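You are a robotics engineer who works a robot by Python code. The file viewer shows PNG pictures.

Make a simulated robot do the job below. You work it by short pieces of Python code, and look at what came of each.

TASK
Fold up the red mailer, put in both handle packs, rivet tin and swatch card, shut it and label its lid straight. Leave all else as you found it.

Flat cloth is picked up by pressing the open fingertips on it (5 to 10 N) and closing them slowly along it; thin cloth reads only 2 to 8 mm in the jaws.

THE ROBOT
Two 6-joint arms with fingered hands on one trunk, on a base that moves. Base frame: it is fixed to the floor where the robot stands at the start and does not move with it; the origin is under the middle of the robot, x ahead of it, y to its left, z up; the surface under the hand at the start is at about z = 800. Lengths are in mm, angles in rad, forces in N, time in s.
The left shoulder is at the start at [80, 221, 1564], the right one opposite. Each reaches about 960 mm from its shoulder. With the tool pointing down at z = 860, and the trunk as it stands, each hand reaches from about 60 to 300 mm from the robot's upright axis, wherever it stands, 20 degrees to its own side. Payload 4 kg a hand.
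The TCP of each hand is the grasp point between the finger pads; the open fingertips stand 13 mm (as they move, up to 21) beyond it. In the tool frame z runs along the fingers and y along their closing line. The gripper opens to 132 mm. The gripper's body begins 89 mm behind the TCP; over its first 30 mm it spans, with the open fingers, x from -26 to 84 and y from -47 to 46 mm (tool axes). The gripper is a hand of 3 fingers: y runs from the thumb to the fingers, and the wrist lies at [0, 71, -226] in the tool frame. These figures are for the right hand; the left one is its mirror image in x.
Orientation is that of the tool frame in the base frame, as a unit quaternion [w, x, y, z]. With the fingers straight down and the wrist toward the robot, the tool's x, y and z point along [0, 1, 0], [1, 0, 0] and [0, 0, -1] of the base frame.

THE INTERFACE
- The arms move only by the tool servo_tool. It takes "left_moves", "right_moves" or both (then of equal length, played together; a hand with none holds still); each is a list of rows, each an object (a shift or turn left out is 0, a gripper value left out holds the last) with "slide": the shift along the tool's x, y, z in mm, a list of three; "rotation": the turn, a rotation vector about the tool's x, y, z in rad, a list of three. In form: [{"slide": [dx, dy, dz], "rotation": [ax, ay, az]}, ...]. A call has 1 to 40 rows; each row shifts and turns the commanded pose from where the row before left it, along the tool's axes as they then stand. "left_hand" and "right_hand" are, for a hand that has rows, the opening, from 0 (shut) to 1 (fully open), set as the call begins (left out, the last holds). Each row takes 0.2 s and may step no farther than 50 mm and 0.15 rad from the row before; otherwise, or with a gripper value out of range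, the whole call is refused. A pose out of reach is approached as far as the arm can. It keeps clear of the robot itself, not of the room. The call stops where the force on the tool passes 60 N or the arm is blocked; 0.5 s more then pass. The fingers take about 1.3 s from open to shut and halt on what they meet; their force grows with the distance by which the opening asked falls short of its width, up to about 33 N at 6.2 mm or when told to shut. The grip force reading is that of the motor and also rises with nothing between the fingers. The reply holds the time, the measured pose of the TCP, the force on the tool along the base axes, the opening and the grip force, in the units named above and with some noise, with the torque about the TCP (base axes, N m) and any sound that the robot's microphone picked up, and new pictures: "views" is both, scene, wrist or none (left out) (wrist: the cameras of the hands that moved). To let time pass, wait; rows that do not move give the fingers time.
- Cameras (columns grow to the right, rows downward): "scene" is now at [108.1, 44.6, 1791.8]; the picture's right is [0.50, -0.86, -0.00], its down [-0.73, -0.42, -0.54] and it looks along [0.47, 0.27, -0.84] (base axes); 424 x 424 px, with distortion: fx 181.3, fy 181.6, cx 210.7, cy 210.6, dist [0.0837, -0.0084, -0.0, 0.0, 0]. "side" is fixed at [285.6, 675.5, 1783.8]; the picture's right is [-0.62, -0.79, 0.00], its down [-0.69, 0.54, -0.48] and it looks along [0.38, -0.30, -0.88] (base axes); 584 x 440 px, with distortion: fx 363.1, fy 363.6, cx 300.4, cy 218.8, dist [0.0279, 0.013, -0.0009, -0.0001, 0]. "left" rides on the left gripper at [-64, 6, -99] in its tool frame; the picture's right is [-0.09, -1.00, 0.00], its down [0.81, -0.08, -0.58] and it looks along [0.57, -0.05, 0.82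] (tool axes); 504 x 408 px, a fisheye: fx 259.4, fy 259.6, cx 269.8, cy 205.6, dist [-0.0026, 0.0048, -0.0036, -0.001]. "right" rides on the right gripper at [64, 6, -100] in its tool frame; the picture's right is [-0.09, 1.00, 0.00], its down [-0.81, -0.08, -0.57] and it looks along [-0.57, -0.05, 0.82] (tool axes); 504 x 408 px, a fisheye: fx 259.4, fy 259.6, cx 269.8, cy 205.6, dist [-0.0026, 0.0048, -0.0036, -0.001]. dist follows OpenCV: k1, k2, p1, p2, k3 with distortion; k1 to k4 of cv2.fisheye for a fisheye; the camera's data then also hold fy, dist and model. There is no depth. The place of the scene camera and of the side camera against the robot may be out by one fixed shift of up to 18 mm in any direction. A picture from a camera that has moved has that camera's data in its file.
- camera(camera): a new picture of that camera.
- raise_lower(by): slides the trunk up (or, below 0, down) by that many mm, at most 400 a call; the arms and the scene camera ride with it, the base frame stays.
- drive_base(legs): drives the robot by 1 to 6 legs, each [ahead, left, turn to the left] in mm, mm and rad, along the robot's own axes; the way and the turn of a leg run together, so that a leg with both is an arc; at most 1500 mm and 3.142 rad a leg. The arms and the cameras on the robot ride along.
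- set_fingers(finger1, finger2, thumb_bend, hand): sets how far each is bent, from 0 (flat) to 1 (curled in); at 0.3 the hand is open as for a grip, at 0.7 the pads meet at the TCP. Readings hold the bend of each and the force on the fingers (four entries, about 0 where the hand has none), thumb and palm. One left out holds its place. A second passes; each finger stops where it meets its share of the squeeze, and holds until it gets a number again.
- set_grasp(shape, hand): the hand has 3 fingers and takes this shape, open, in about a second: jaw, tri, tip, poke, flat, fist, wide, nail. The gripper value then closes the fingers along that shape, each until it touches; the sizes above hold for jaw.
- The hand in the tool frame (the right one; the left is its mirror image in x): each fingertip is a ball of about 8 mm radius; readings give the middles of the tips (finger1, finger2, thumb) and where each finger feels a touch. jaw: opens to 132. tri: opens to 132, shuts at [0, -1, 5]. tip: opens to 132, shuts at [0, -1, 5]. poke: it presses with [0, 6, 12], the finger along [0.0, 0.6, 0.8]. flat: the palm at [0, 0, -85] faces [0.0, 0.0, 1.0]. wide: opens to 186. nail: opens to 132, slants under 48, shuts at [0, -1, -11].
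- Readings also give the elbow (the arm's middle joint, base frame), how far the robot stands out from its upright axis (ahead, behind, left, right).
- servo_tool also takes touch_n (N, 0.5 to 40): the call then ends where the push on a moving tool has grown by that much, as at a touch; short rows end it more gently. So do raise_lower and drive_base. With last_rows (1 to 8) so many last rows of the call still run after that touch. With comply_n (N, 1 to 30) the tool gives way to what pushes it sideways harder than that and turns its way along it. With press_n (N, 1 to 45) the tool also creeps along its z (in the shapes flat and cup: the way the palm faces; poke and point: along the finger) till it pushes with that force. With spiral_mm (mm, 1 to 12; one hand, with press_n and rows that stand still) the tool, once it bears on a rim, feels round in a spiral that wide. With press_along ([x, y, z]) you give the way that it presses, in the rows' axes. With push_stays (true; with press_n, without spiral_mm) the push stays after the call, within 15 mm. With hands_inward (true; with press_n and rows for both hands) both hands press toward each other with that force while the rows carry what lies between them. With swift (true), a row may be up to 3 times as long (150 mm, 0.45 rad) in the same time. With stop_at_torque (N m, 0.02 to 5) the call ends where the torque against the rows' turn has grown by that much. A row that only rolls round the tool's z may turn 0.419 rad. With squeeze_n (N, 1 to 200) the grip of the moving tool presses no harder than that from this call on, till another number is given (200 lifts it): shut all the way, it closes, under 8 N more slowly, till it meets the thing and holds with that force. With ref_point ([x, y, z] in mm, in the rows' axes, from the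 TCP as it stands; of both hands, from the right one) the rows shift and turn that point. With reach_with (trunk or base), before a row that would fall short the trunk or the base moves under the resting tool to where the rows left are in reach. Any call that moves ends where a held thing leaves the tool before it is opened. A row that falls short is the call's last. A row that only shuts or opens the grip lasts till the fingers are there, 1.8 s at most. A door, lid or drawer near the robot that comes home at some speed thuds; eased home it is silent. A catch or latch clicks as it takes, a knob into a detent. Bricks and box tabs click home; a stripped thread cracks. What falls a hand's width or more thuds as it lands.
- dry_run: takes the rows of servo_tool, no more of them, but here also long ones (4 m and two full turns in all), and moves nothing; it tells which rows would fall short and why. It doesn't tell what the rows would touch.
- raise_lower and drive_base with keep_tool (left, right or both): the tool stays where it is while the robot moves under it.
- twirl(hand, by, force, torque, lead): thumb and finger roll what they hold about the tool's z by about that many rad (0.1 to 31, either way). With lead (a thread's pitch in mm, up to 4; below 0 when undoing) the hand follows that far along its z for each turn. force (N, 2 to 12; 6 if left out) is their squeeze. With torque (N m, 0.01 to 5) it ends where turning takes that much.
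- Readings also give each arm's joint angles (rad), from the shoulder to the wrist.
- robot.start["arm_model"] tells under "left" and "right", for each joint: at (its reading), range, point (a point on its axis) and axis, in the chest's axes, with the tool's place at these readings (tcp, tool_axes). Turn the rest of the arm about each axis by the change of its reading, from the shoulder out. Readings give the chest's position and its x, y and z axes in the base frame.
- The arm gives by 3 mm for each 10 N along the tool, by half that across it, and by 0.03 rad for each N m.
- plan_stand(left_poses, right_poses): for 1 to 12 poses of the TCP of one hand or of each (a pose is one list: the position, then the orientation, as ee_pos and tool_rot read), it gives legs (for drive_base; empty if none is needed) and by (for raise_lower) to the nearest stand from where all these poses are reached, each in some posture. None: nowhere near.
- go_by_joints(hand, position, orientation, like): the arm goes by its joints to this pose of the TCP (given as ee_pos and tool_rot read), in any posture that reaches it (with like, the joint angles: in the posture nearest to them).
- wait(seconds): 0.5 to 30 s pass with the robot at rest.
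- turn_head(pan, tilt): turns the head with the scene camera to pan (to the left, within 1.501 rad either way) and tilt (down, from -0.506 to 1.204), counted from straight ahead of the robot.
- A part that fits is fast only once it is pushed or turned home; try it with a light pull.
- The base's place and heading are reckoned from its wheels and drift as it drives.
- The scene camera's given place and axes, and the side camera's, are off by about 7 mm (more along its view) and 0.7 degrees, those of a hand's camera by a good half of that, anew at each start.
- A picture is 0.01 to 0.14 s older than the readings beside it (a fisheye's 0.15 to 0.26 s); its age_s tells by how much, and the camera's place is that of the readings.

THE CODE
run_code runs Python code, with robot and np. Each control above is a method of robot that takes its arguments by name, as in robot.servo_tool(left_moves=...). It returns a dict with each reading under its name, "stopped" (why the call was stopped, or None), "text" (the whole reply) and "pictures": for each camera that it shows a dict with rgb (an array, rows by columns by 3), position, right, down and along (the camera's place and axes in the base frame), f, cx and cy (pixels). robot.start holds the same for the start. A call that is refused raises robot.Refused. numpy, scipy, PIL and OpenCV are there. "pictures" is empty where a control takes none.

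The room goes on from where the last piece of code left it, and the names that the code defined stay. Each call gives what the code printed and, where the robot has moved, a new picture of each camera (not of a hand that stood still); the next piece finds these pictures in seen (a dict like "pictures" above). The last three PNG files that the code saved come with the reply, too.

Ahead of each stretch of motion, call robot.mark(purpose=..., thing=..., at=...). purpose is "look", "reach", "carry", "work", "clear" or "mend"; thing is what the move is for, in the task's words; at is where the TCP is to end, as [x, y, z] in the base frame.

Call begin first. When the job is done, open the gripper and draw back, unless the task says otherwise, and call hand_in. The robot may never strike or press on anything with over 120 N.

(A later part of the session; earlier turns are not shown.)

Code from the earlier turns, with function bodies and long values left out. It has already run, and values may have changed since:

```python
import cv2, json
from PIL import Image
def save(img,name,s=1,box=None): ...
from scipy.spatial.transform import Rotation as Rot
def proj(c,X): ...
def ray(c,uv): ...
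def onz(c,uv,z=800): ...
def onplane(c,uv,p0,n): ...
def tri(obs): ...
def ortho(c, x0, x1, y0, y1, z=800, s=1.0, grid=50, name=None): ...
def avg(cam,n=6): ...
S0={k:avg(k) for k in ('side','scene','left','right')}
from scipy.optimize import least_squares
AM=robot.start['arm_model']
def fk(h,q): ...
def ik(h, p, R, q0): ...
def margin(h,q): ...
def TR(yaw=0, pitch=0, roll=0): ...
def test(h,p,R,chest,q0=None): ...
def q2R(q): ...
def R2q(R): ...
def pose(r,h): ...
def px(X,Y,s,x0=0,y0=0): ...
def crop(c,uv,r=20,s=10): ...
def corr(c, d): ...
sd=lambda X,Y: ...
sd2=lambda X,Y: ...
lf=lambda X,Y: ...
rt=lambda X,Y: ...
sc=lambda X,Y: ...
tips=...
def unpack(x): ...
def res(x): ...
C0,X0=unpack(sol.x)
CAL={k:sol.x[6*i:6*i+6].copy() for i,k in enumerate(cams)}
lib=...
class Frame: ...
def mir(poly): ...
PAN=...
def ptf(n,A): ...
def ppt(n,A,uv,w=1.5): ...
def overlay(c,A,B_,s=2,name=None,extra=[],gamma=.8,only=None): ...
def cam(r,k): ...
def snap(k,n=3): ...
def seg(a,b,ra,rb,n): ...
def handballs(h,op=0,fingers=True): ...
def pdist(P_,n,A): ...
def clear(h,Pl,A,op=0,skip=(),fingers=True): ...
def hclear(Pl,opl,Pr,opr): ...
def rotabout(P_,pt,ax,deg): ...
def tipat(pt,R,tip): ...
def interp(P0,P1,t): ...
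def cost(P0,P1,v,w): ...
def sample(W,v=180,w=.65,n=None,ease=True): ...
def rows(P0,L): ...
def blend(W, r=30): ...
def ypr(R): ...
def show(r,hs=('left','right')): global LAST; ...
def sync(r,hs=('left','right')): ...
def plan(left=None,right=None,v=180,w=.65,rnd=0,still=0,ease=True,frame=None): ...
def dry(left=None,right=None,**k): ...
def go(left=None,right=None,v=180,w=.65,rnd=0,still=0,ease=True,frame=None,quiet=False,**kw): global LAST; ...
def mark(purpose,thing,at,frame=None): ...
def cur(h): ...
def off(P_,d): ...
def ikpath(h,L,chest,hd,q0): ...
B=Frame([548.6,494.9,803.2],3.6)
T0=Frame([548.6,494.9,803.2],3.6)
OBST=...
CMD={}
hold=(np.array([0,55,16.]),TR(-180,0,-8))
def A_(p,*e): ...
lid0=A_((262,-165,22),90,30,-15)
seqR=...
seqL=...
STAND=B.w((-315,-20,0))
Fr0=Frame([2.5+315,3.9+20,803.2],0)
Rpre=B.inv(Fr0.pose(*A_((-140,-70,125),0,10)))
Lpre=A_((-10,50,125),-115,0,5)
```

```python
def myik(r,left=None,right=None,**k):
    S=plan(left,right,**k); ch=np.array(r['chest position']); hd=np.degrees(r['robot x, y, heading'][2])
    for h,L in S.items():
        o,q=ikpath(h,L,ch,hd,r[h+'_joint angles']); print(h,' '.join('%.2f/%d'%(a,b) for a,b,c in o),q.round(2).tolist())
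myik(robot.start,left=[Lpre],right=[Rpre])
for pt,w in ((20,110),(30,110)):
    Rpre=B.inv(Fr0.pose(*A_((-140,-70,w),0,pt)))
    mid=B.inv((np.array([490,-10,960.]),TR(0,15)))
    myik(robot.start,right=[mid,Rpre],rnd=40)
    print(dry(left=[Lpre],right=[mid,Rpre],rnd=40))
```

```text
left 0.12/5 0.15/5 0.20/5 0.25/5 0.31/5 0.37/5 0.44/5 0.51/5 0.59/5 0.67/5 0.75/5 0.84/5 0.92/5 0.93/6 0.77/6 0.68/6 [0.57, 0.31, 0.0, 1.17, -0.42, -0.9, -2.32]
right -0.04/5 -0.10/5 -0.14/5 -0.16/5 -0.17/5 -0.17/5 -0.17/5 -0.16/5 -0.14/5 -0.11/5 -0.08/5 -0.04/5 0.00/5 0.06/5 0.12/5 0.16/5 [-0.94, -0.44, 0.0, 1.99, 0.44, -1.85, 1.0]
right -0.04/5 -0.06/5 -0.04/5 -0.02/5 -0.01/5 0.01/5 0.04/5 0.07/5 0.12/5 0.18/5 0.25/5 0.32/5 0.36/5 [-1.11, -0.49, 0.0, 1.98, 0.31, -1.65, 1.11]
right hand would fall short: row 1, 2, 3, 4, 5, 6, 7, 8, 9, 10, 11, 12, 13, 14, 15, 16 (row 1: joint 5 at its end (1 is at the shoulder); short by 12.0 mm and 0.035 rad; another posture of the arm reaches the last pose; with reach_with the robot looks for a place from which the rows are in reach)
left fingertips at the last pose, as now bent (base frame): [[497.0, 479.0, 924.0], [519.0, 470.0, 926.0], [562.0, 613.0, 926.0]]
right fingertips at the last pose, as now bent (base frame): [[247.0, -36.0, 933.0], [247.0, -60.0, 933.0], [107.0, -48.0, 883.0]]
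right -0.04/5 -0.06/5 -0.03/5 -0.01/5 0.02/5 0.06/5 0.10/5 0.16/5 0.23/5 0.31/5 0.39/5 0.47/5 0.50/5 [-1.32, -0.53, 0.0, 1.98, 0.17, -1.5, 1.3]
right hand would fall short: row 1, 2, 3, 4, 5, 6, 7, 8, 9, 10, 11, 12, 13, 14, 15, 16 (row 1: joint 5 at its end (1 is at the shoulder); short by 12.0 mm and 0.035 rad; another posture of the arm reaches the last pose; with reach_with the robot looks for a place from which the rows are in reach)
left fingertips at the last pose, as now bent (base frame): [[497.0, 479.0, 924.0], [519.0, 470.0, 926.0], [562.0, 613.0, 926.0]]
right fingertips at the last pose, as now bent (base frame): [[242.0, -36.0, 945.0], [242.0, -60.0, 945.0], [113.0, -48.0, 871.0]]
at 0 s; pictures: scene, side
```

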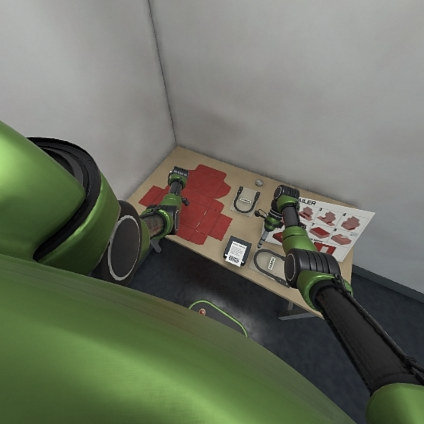

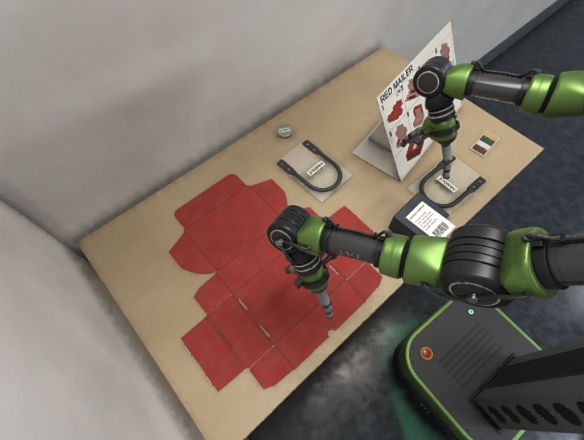

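```python
Rpre=B.inv(Fr0.pose(*A_((-140,-70,120),0,25)))
mid=B.inv((np.array([545,-3,968.]),TR(0,12)))
mid2=B.inv((np.array([480,-10,968.]),TR(0,25)))
myik(robot.start,right=[mid,mid2,Rpre],rnd=20)
print(dry(right=[mid,mid2,Rpre],rnd=20))
print(robot.dry_run(right_moves=rows(CMD['right'],[B.pose(*Rpre)]))['text'])
print(robot.dry_run(right_moves=rows(CMD['right'],[B.pose(*mid)]))['text'])
print(robot.dry_run(right_moves=rows(CMD['right'],[B.pose(*mid2)])))
```

```text
right -0.02/5 -0.02/5 0.01/5 0.07/5 0.09/5 0.10/5 0.12/5 0.16/5 0.20/5 0.25/5 0.31/5 0.38/5 0.41/5 [-1.21, -0.52, 0.0, 2.02, 0.25, -1.6, 1.21]
right hand would fall short: row 1, 2, 3, 4, 5, 6, 7, 8, 9, 10, 11, 12, 13 (row 1: joint 5 at its end (1 is at the shoulder); short by 7.0 mm and 0.052 rad; another posture of the arm reaches the last pose; with reach_with the robot looks for a place from which the rows are in reach)
right fingertips at the last pose, as now bent (base frame): [[245.0, -36.0, 950.0], [245.0, -60.0, 950.0], [110.0, -48.0, 887.0]]
right hand would fall short: row 1 (row 1: joint 5 at its end (1 is at the shoulder); short by 394.0 mm and 0.436 rad; another posture of the arm reaches the last pose; with reach_with the robot looks for a place from which the rows are in reach)
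right fingertips at the last pose, as now bent (base frame): [[245.0, -36.0, 950.0], [245.0, -60.0, 949.0], [110.0, -48.0, 887.0]]
right hand would fall short: row 1 (row 1: joint 5 at its end (1 is at the shoulder); short by 22.0 mm and 0.209 rad; no clear posture reaches the last pose from here; it does with the base 71.0 mm ahead and -71.0 to the left; it does with the tool turned by [0.262, 0.0, 0.052] rad about the base axes; with reach_with the robot looks for a place from which the rows are in reach)
right fingertips at the last pose, as now bent (base frame): [[617.0, 7.0, 979.0], [617.0, -17.0, 979.0], [471.0, -5.0, 949.0]]
{'stopped': None, 'text': 'right hand would fall short: row 1 (row 1: joint 5 at its end (1 is at the shoulder); short by 87.0 mm and 0.436 rad; another posture of the arm reaches the last pose; with reach_with the robot looks for a place from which the rows are in reach)\nright fingertips at the last pose, as now bent (base frame): [[547.0, 0.0, 995.0], [547.0, -24.0, 995.0], [412.0, -12.0, 933.0]]', 'right hand would fall short': 'row 1 (row 1: joint 5 at its end (1 is at the shoulder); short by 87.0 mm and 0.436 rad; another posture of the arm reaches the last pose; with reach_with the robot looks for a place from which the rows are in reach)', 'right fingertips at the last pose, as now bent (base frame)': [[547.0, 0.0, 995.0], [547.0, -24.0, 995.0], [412.0, -12.0, 933.0]], 'pictures': {}}
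at 0 s; pictures: scene, side
```

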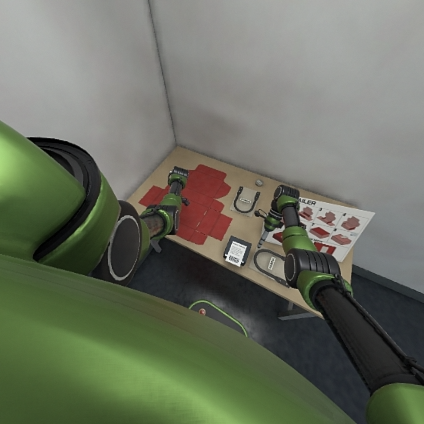

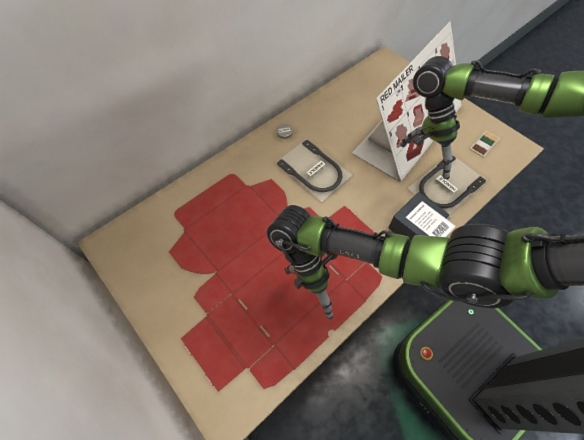

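```python
def jpath(r,h,target,n=16,qseed=None):
    ch=np.array(r['chest position']); hd=r['robot x, y, heading'][2]; Rz=Rot.from_euler('z',hd).as_matrix()
    q0=np.array(r[h+'_joint angles']); P1=B.pose(*target)
    o,q1=ikpath(h,sample([CMD[h],P1],400,1.5),ch,np.degrees(hd),q0)
    W=[]
    for t in np.linspace(0,1,n):
        p,R,_=fk(h,q0+(q1-q0)*t); W.append((ch+Rz@p,Rz@R))
    dp0=CMD[h][0]-W[0][0]; dR0=Rot.from_matrix(CMD[h][1]@W[0][1].T).as_rotvec()
    W=[(p+dp0*(1-t),Rot.from_rotvec(dR0*(1-t)).as_matrix()@R) for (p,R),t in zip(W,np.linspace(0,1,n))]
    return [B.inv(w) for w in W[1:]]
Rpre=B.inv(Fr0.pose(*A_((-140,-70,120),0,22)))
JP=jpath(robot.start,'right',Rpre)
print([B.w(p[0]).round().tolist() for p in JP[::2]])
print(dry(left=[Lpre],right=JP))
```

```text
[[543.0, 15.0, 948.0], [490.0, 37.0, 916.0], [432.0, 48.0, 893.0], [373.0, 47.0, 879.0], [316.0, 36.0, 875.0], [263.0, 15.0, 881.0], [216.0, -13.0, 897.0], [177.0, -46.0, 923.0]]
every row is in reach
left fingertips at the last pose, as now bent (base frame): [[497.0, 479.0, 924.0], [519.0, 470.0, 926.0], [562.0, 613.0, 926.0]]
right fingertips at the last pose, as now bent (base frame): [[246.0, -36.0, 946.0], [246.0, -60.0, 946.0], [108.0, -48.0, 890.0]]
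at 0 s; pictures: scene, side
```

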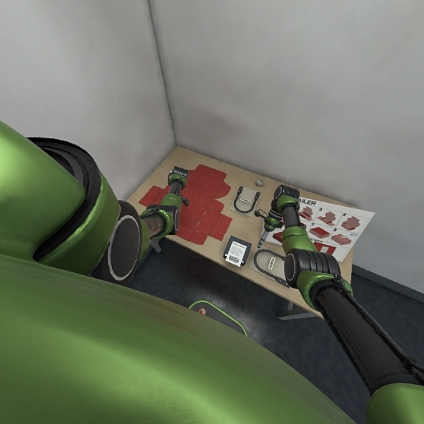

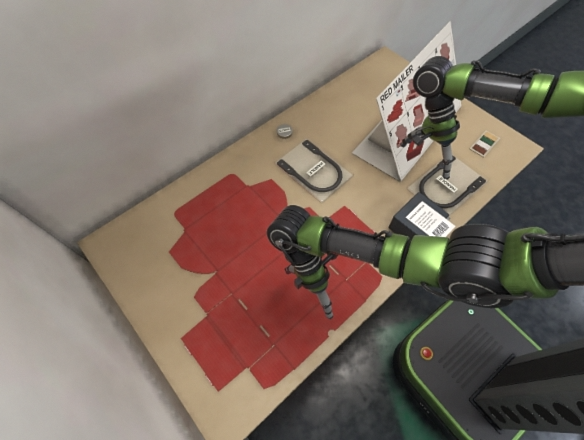

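```python
W_=lambda p,*e: B.inv((np.array(p,float),TR(*e)))
JP=[W_((556,-1,955),0,4),W_((520,-5,950),0,15),W_((430,-15,948),0,26),Rpre]
myik(robot.start,right=JP,left=[Lpre],rnd=20)
print(dry(left=[Lpre],right=JP,rnd=20))
```

```text
left 0.12/5 0.15/5 0.20/5 0.25/5 0.31/5 0.37/5 0.44/5 0.51/5 0.59/5 0.67/5 0.75/5 0.84/5 0.92/5 0.93/6 0.77/6 0.68/6 [0.57, 0.31, 0.0, 1.17, -0.42, -0.9, -2.32]
right 0.01/5 0.00/5 0.03/5 0.05/5 0.08/5 0.12/5 0.14/5 0.15/5 0.16/5 0.18/5 0.20/5 0.22/5 0.26/5 0.30/5 0.34/5 0.37/5 [-1.15, -0.5, 0.0, 2.01, 0.29, -1.64, 1.15]
every row is in reach
left fingertips at the last pose, as now bent (base frame): [[497.0, 479.0, 924.0], [519.0, 470.0, 926.0], [562.0, 613.0, 926.0]]
right fingertips at the last pose, as now bent (base frame): [[246.0, -36.0, 946.0], [246.0, -60.0, 946.0], [108.0, -48.0, 890.0]]
at 0 s; pictures: scene, side
```

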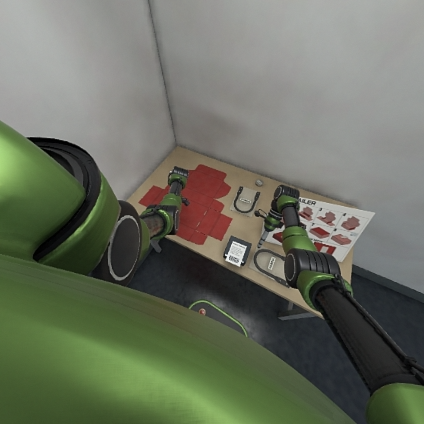

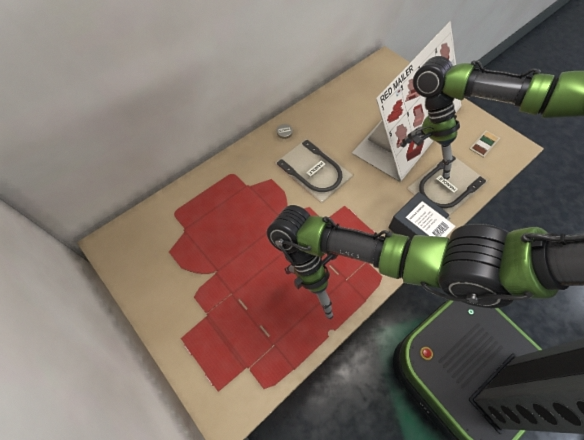

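```python
mark('reach','red mailer',Lpre[0])
r=robot.set_grasp(shape='nail',hand='right'); print(r['right_fingertips'],r['right_grip_width'])
r=go(left=[Lpre],right=JP,rnd=20,left_hand=0.0,right_hand=44/132)
print(r['text'])
S1={k:avg(k,6) for k in ('side','scene','left','right')}; r1=r
save(S1['right']['rgb'],'right.png',2.5)
save(S1['scene']['rgb'],'scene.png',12,(250,185,385,285))
save(S1['side']['rgb'],'side.png',7,(340,10,480,190))
```

```text
[[11.6, 74.0, 4.7], [-11.8, 74.4, 4.7], [0.2, -75.1, 4.1]] 132.0
t 5.6 stopped: None {}
left uvw [-10.8  49.5 126.6] ypr [-114.8   -0.3    5.1] cmd-meas [ 0.8  0.5 -1.6] F [0.  0.1 0.8] op 0.0 gf 0.0 ff [0.0, 0.0, 0.0, 0.1, 0.0, 0.1]
right uvw [-406.4 -519.6  118.5] ypr [-3.8 22.1  0.3] cmd-meas [2.1 3.  1.5] F [ 0.  -0.8  0.4] op 43.5 gf 0.0 ff [0.2, 0.0, 0.1, 0.0, 0.0, 0.0]
time_s: 5.6
left_ee_pos: [534.7, 543.6, 929.8]
left_tool_rot: [0.006, 0.982, -0.184, 0.044]
left_ft_force: [0.0, 0.1, 0.8]
left_torque: [-0.01, 0.02, 0.02]
left_grip_width: 0.0
left_grip_force: 0.0
left_shape: jaw
left_bend: [0.68, 0.68, 0.7]
left_finger forces: [0.0, 0.0, 0.0, 0.1, 0.0, 0.1]
left_fingertips: [[-12.3, 9.9, 5.9], [12.3, 9.9, 6.0], [0.3, -8.2, 5.6]]
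left_joint angles: [0.571, 0.297, 0.0, 1.206, -0.424, -0.909, -2.32]
left_elbow: [203.1, 301.1, 1215.4]
right_ee_pos: [175.6, -49.2, 921.7]
right_tool_rot: [0.134, 0.695, 0.693, 0.137]
right_ft_force: [0.1, -0.8, 0.4]
right_torque: [0.03, 0.0, 0.0]
right_grip_width: 43.5
right_grip_force: 0.0
right_shape: nail
right_bend: [0.6, 0.6, 0.48]
right_finger forces: [0.2, 0.0, 0.1, 0.0, 0.0, 0.0]
right_fingertips: [[11.9, 30.3, -11.3], [-11.4, 29.8, -10.8], [0.4, -30.9, -12.1]]
right_joint angles: [-1.161, -0.518, 0.0, 2.018, 0.284, -1.62, 1.161]
right_elbow: [20.2, -359.5, 1217.8]
left joints allow a turn about the tool's z of: [0.349, -1.745]
right joints allow a turn about the tool's z of: [1.222, -0.698]
trunk travel left (down, up): [-817.0, 23.0]
robot x, y, heading: [2.5, 3.9, 0.0]
stands out: [564.0, 290.0, 598.0, 435.0]
chest position: [2.1, 0.6, 1565.3]
chest axes: [[1.0, 0.0, -0.0013], [0.0, 1.0, -0.0006], [0.0013, 0.0006, 1.0]]
head pan, tilt: [0.527, 0.998]
at 6 s; pictures: scene, right, left, side, right.png, scene.png, side.png
```

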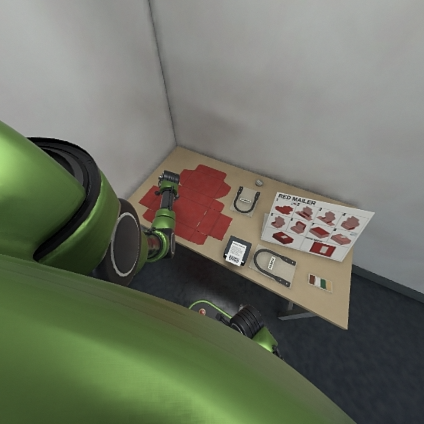

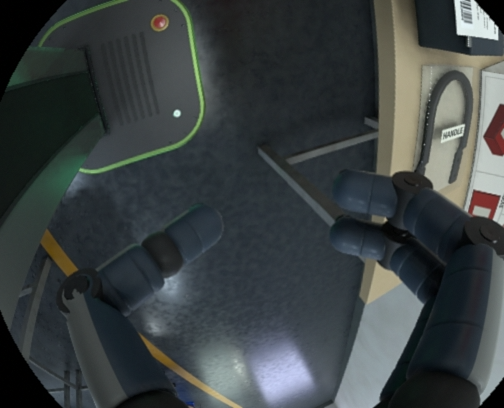

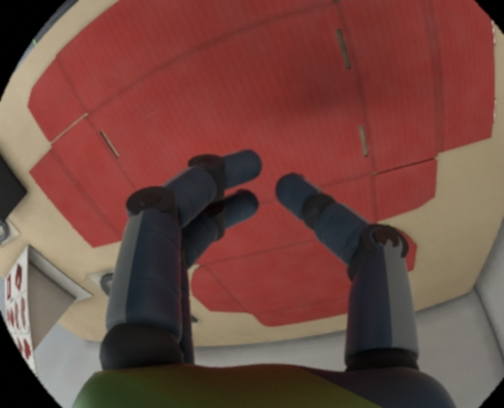

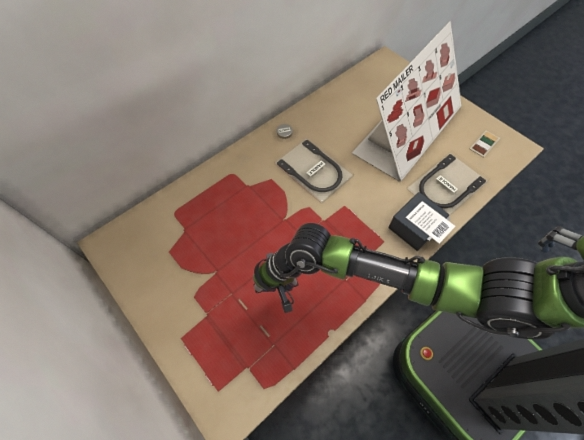

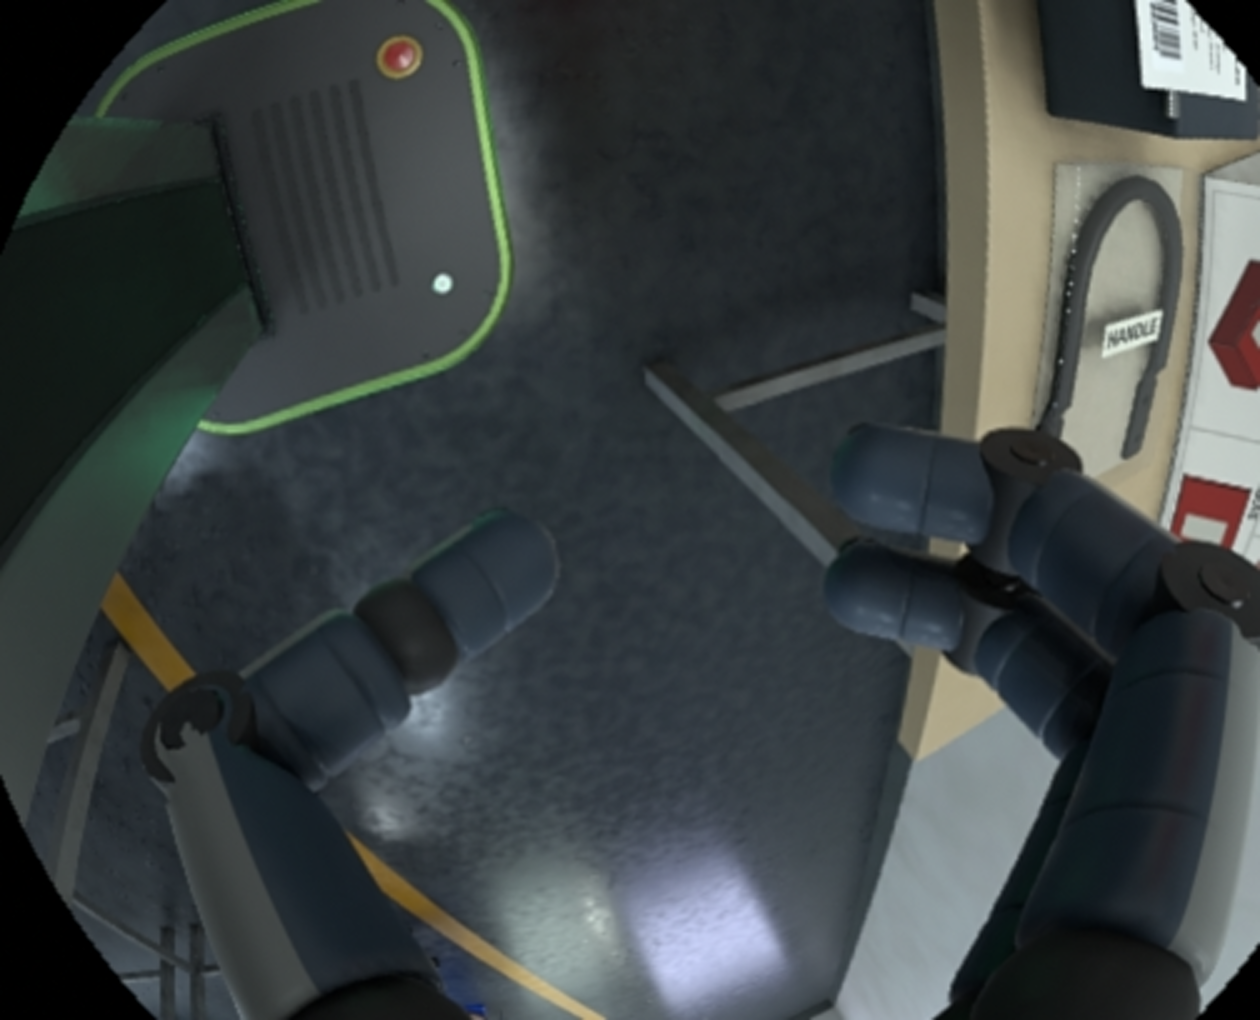

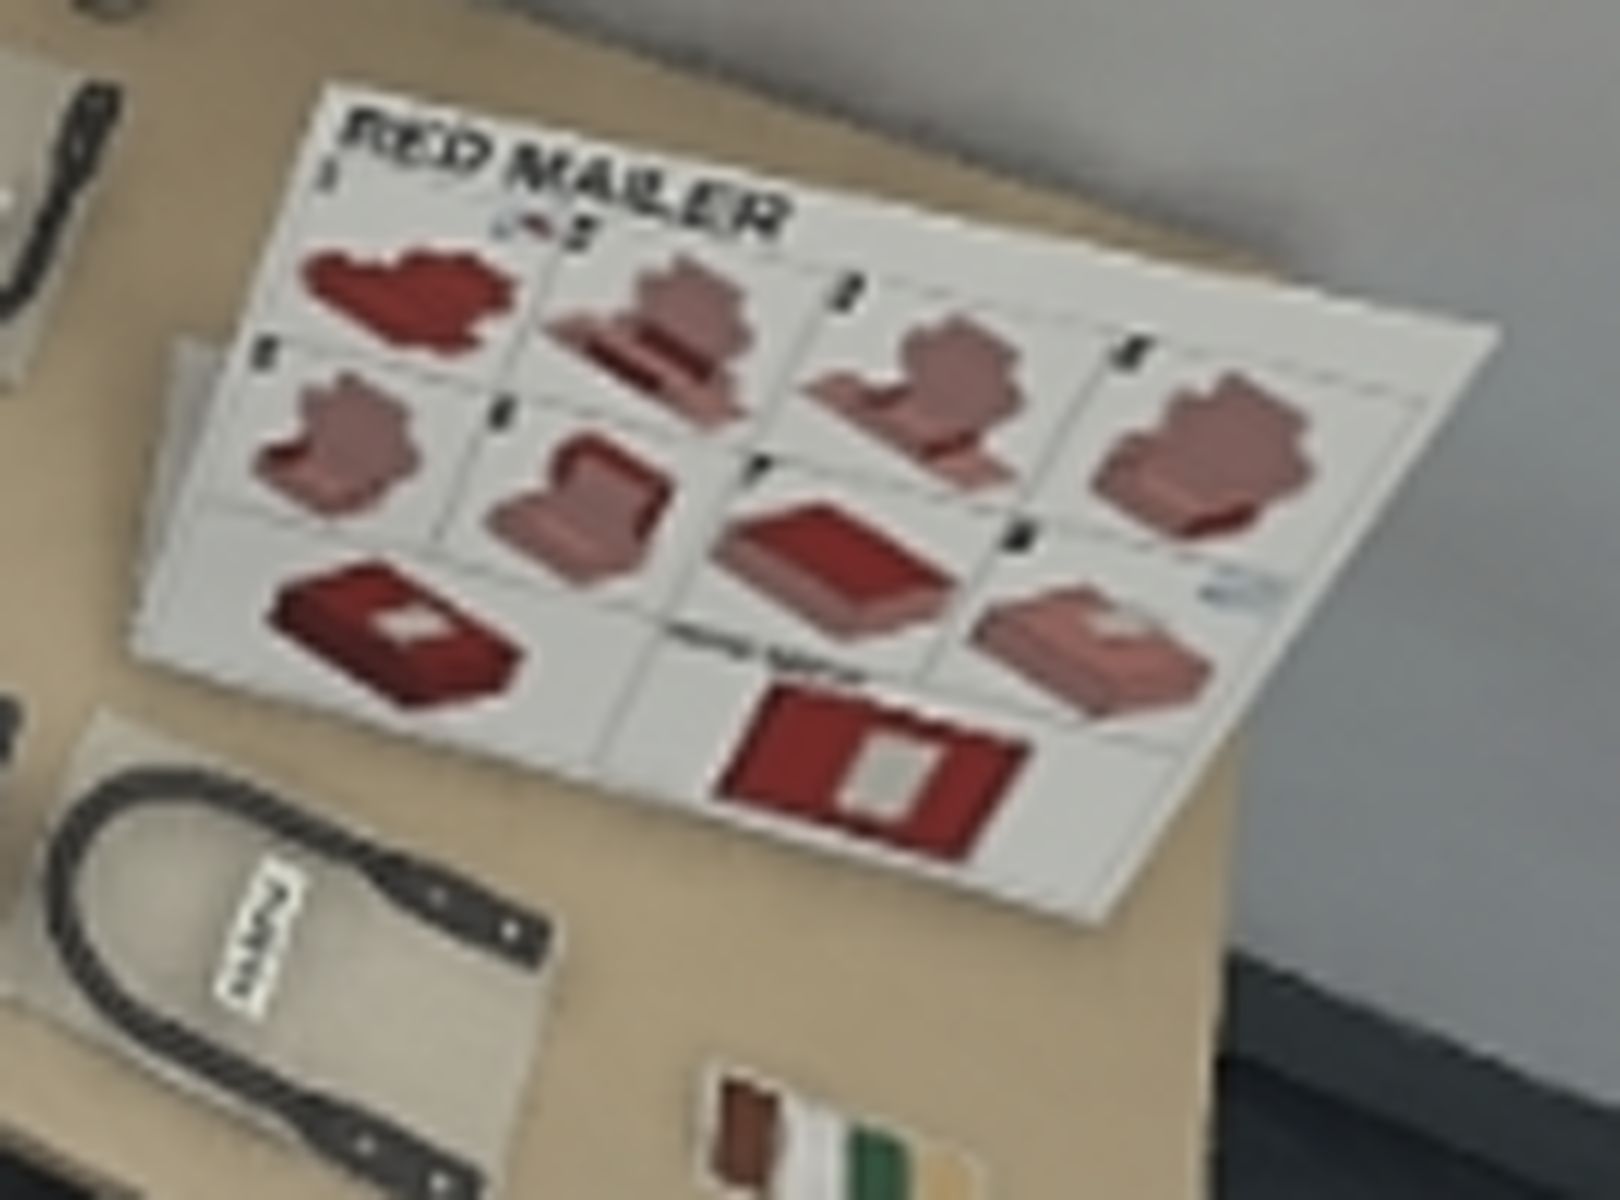

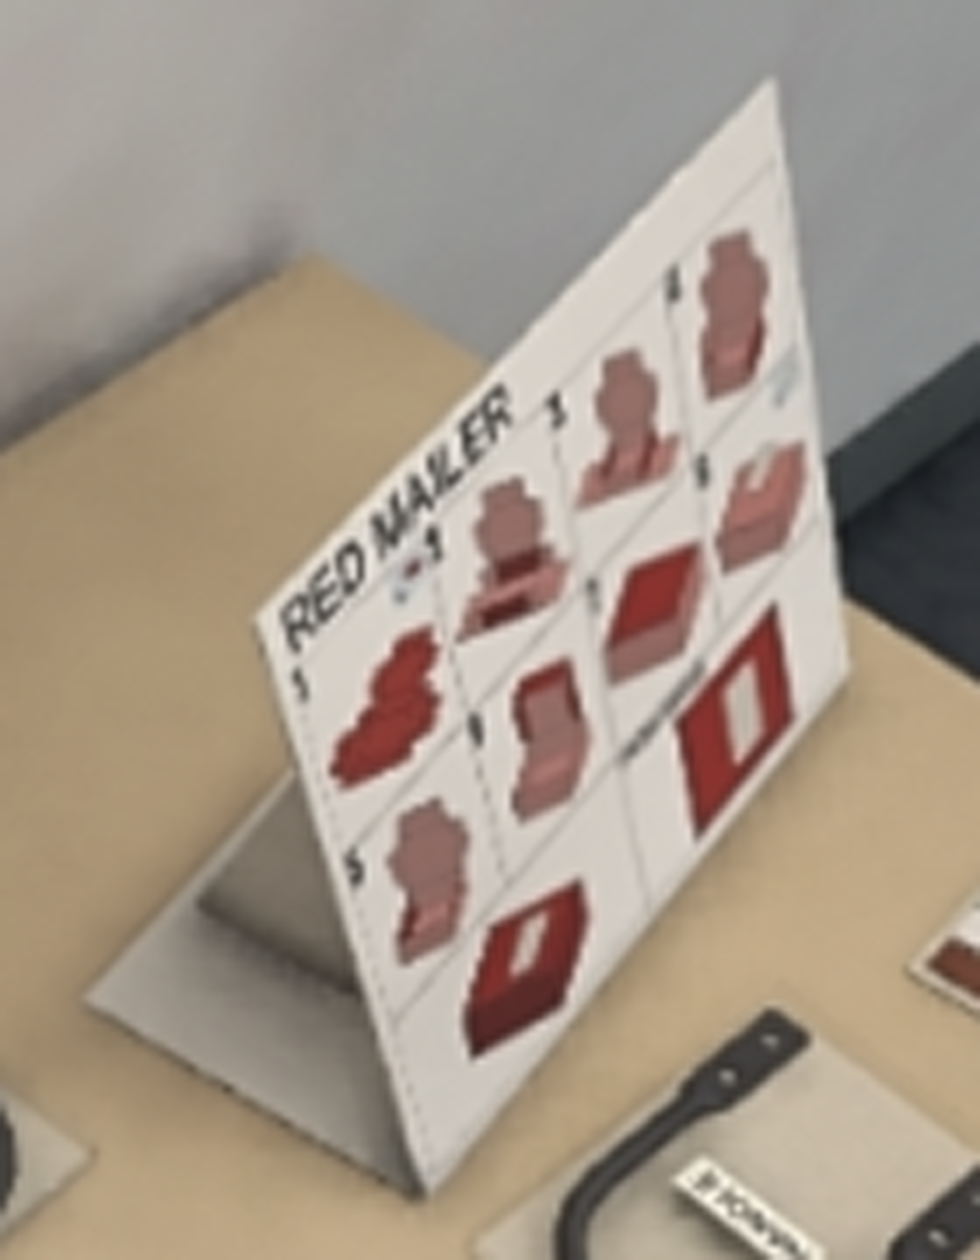

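```python
p,R=pose(r1,'right'); c=corr(S1['right'],CAL['right'])
for n,uv,x in [('j1',px(1222,578,2.5),22),('j2',px(1030,455,2.5),21),('tip',px(880,472,2.5),12),('th',px(510,560,2.5),0),('thj2',px(405,635,2.5),0),('thj1',px(195,715,2.5),10)]:
    X=onplane(c,uv,p+R[:,0]*x,R[:,0]); print(n,R.T@(X-p))
overlay(corr(S1['left'],CAL['left']),{},B,2.5,'a.png')
ortho(corr(S1['side'],CAL['side']),700,1100,50,350,z=815,s=3.5,name='o1.png')
ortho(corr(S1['side'],CAL['side']),350,650,-450,200,z=810,s=2.3,name='o2.png');
```

```text
j1 [ 22.   61.3 -53.7]
j2 [ 21.   48.3 -24.4]
tip [ 12.   29.9 -12.4]
th [  0.  -30.5 -12.3]
thj2 [ -0.  -44.6 -29.4]
thj1 [ 10.  -66.7 -55. ]
at 6 s; pictures: a.png, o1.png, o2.png
```

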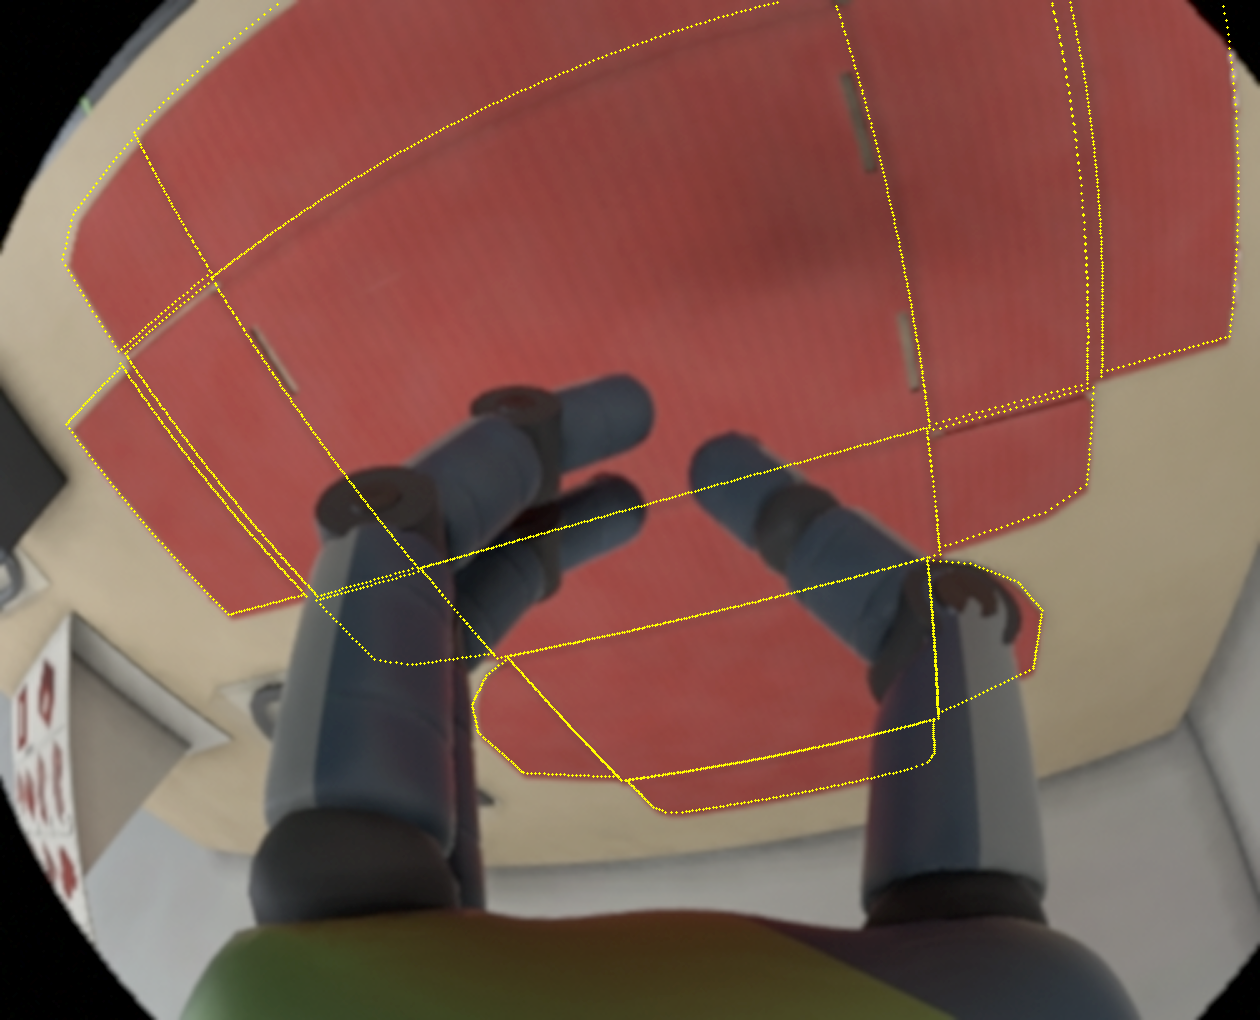

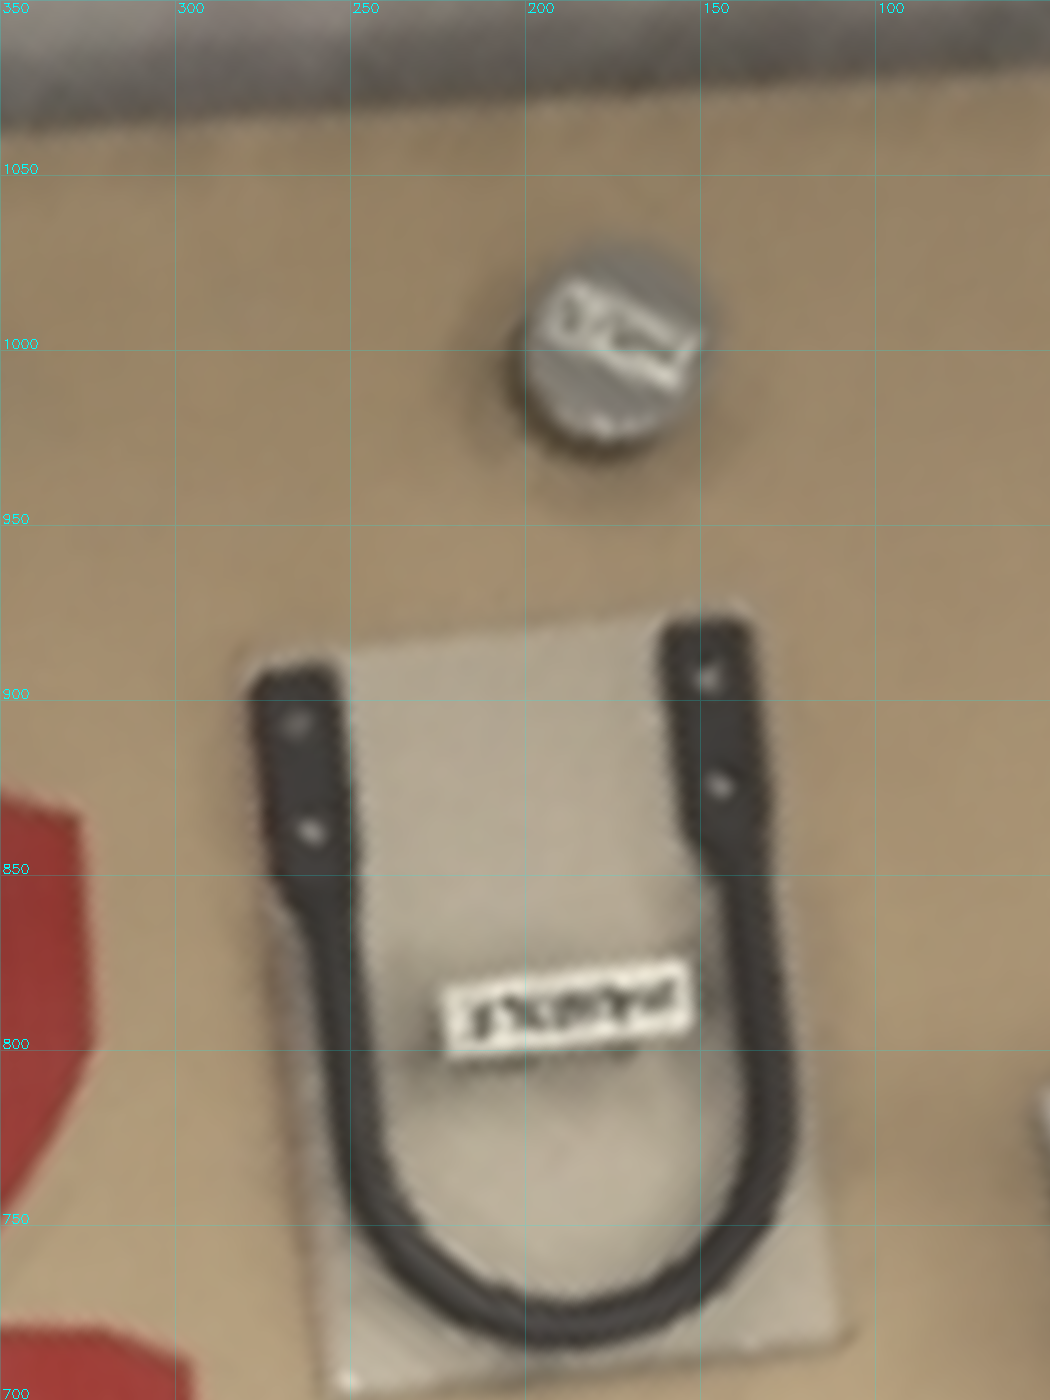

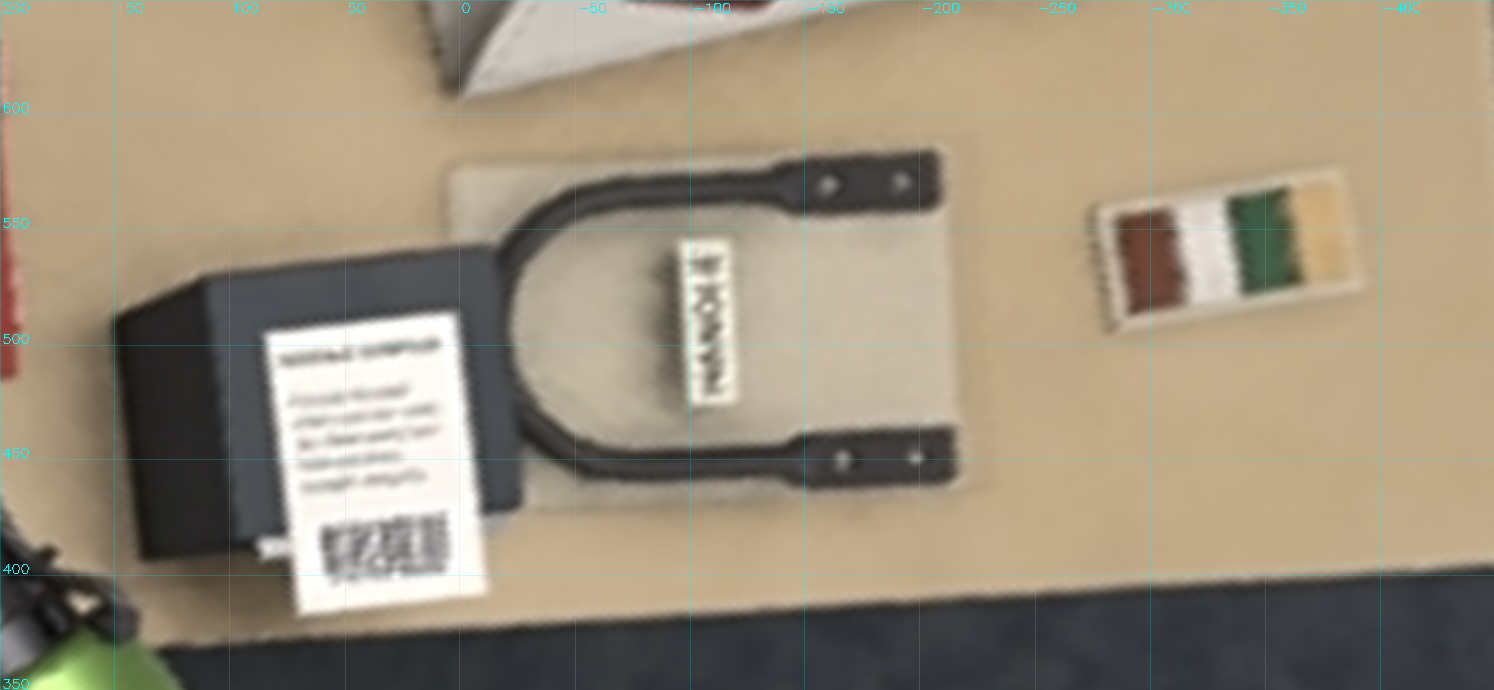

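```python
lib2=r'''
from scipy.ndimage import map_coordinates,gaussian_filter
def redness(c):
    im=gaussian_filter(c['rgb'].astype(float),(.6,.6,0)); return im[...,0]-im[...,1],im
OUT=[('front',(-167.5,-125),(-167.5,-15)),('front',(-167.5,15),(-167.5,125)),('tuck',(418.5,-90),(418.5,90))]
for s_,g in (('L',1),('R',-1)):
    OUT+=[('ef'+s_,(-96,213.5*g),(-147,213.5*g)),('eb'+s_,(96,213.5*g),(147,213.5*g)),('in'+s_,(-84.8,225*g),(-83,295*g)),('in'+s_,(84.8,225*g),(83,295*g)),
      ('in'+s_,(-24,299*g),(24,299*g)),('in'+s_,(-80,299*g),(-69,299*g)),('in'+s_,(80,299*g),(69,299*g)),('d'+s_,(250,193*g),(308,192.5*g)),('d'+s_,(313,188*g),(334,128*g)),('tuck',(350,118*g),(396,118*g)),
      ('ef'+s_,(-163.2,185*g),(-165.8,133*g))]
def edges(c,A,B_,edgelist=None,rng=7,step=6,minbg=70):
    Rd,im=redness(c); H,W=Rd.shape; out=[]
    for n,a,b in (edgelist or OUT):
        a=np.array(a,float);b=np.array(b,float);L=np.linalg.norm(b-a); d=(b-a)/L
        for t in np.linspace(0,1,max(2,int(L/step))):
            q=a+(b-a)*t; uv=proj(c,B_.w(ppt(n,A,[q,q+d]))); 
            if not(8<uv[0,0]<W-9 and 8<uv[0,1]<H-9): continue
            e=uv[1]-uv[0]; e/=np.linalg.norm(e); nn=np.array([-e[1],e[0]])
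            s=np.arange(-rng-3,rng+3.01,.25); pts=uv[0]+s[:,None]*nn
            pr=map_coordinates(Rd,[pts[:,1],pts[:,0]],order=1,mode='nearest'); g=np.gradient(pr); i=12+np.abs(g[12:-12]).argmax()
            lo,hi=pr[i-12],pr[i+12]
            if abs(hi-lo)<25: continue
            j=i-12 if lo<hi else i+12
            bg=im[int(np.clip(round(pts[j,1]),0,H-1)),int(np.clip(round(pts[j,0]),0,W-1))]
            if bg[0]<minbg or bg[0]<bg[2]*1.05 or min(lo,hi)>.6*max(lo,hi): continue
            f=(pr[i-12:i+13]-lo)/(hi-lo); s0=s[i+12]-np.trapezoid(f,dx=.25)
            out.append((n,q,uv[0]+s0*nn,nn))
    return out
def eres(c,A,B_,E):
    if not E: return np.zeros(0)
    T={n:ptf(n,A) for n in set(e[0] for e in E)}
    X=np.array([T[n][0]@np.r_[q,1.5]+T[n][1] for n,q,_,_ in E]); uv=proj(c,B_.w(X))
    return np.sum((uv-np.array([e[2] for e in E]))*np.array([e[3] for e in E]),1)
def tipres(c,r,h,uvs):
    p,R=pose(r,h); return (proj(c,np.array(r[h+'_fingertips'])@R.T+p)-np.array(uvs)).ravel()
'''
if not hasattr(np,'trapezoid'): np.trapezoid=np.trapz
exec(lib2)
views=[('left',S0['left']),('left',S1['left']),('side',S0['side']),('side',S1['side']),('scene',S1['scene'])]
CAL0={k:v.copy() for k,v in CAL.items()}
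x=np.r_[CAL['left'],CAL['side'],CAL['scene'],B.o,B.yaw,1.0]
def un(x): return {'left':x[:6],'side':x[6:12],'scene':x[12:18]},Frame(x[18:21],x[21])
for it in range(2):
    cal,Bx=un(x); E=[edges(corr(c,cal[k]),{},Bx,rng=5 if k=='left' else 2) for k,c in views]
    def f(x):
        cal,Bx=un(x); r=[eres(corr(c,cal[k]),{},Bx,e)/1.0 for (k,c),e in zip(views,E)]
        r+=[np.concatenate([(proj(corr(S0[k],cal[k]),t)-uv)/s for k,t,uv,s in tips if k in cal]),x[:3]/5,x[3:6]/.5,(x[6:9]-CAL0['side'][:3])/5,(x[9:12]-CAL0['side'][3:])/.3,(x[12:15]-CAL0['scene'][:3])/5,(x[15:18]-CAL0['scene'][3:])/.3,[x[22]-1]]
        return np.concatenate(r)
    s=least_squares(f,x,loss='soft_l1'); x=s.x
    cal,Bx=un(x); print([ (len(e),round(float(np.sqrt(np.mean(eres(corr(c,cal[k]),{},Bx,e)**2))),2)) for (k,c),e in zip(views,E)],x.round(2).tolist())
p,R=pose(r1,'left'); c=corr(S1['left'],cal['left'])
for n,uv,x_ in [('j1',px(378,497,2.5),-22),('j2',px(515,403,2.5),-21),('tip',px(617,412,2.5),-12),('th',px(725,470,2.5),0),('thj2',px(795,527,2.5),0),('thj1',px(965,595,2.5),-10)]:
    X=onplane(c,uv,p+R[:,0]*x_,R[:,0]); print(n,R.T@(X-p))
```

```text
[(109, 0.42), (151, 0.37), (218, 0.47), (221, 0.24), (207, 0.26)] [-1.27, 1.32, -8.28, -0.11, -0.02, -0.0, 5.89, 1.54, 7.26, -0.17, 0.25, -0.1, 2.69, 14.27, -7.68, -0.36, 0.2, -0.25, 551.3, 493.27, 803.08, 3.71, 1.0]
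[(108, 0.35), (153, 0.33), (218, 0.45), (221, 0.24), (207, 0.27)] [-1.23, 1.31, -8.21, -0.11, -0.03, 0.0, 5.73, 1.22, 7.17, -0.19, 0.26, -0.1, 2.62, 14.11, -7.62, -0.37, 0.2, -0.24, 551.32, 493.34, 803.05, 3.71, 1.0]
j1 [-22.   40.7 -45.6]
j2 [-21.   29.4 -15.9]
tip [-12.   13.9   1.3]
th [-0.  -8.1  3.4]
thj2 [ -0.  -19.8 -14.4]
thj1 [-10.  -39.8 -42.4]
at 6 s; pictures: none, as the robot has not moved
```

```python
CAL.update({k:v.copy() for k,v in cal.items()}); B=Bx; T0=Frame(B.o,B.yaw); B_start=Frame(B.o,B.yaw)
SHAPE={'left':'jaw','right':'nail'}
def handballs(h,op=0,fingers=True):
    m=1 if h=='right' else -1; L=[]
    for y in (-19,0,19): L+=[('body',np.array([0,y,-112.]),28)]
    L+=[('neck',p,r) for p,r in seg((0,0,-135),(0,50,-198),36,42,4)]+[('wrist',np.array([0,71,-226.]),55)]
    L+=[('cam',np.array([66*m,6,-104.]),17),('cam',np.array([45*m,6,-112.]),14),('cam',np.array([66*m,6,-135.]),16)]
    if fingers:
        yt=op/2+8
        if SHAPE[h]=='nail' and op<60: k1=(48+op*.36,-50-op*.1); k2=(yt+17,-26); zt=-11
        else: k1=(40+op*.135,-45-op*.1); k2=(25+op*.33,-16-op*.08); zt=5
        for x,sg in ((12,1),(-12,1),(0,-1)):
            a=(x,sg*k1[0],k1[1]); b=(x,sg*k2[0],k2[1])
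            L+=[('fing',p,r) for p,r in seg((x,sg*26,-97),a,12,11,4)+seg(a,b,11,9.5,3)[1:]]
    return L
tgt=B.w((-315,-20,0)); d=Rot.from_euler('z',-.0324).as_matrix()@np.r_[tgt[:2]-[2.5,3.9],0]; print(tgt,d)
mark('reach','red mailer',(-140,-70,120))
r=robot.drive_base(legs=[[float(d[0]),float(d[1]),0.0647]],keep_tool='left'); show(r); print(r['robot x, y, heading'],r['chest position'],r['stands out'])
r=robot.turn_head(pan=0.0,tilt=1.2); sync(r)
S2={k:avg(k,4) for k in ('side','scene','left','right')}; r2=r
overlay(corr(S2['left'],CAL['left']),{},B,2,'a.png');overlay(corr(S2['right'],CAL['right']),{},B,2,'b.png');
```

```text
[238.3 453.  803.1] [250.2 441.2   0. ]
t 16.2 stopped: None {}
left uvw [ -5.4  46.6 127.1] ypr [-115.4   -0.     5. ] cmd-meas [-7.1  5.1 -2. ] F [0.5 0.2 0.3] op 0.0 gf 32.8 ff [0.1, 0.1, 0.0, 0.0, 0.0, 0.0]
right uvw [-135.6  -76.1  119.3] ypr [-0.7 22.2  0.2] cmd-meas [-272.3 -438.     0.8] F [ 0.6 -0.4 -0.1] op 43.5 gf 0.1 ff [0.1, 0.0, 0.1, 0.0, 0.0, 0.0]
[242.6, 443.1, 0.059] [244.4, 447.6, 1564.4] [335.0, 290.0, 349.0, 436.0]
at 18 s; pictures: scene, right, left, side, a.png, b.png
```

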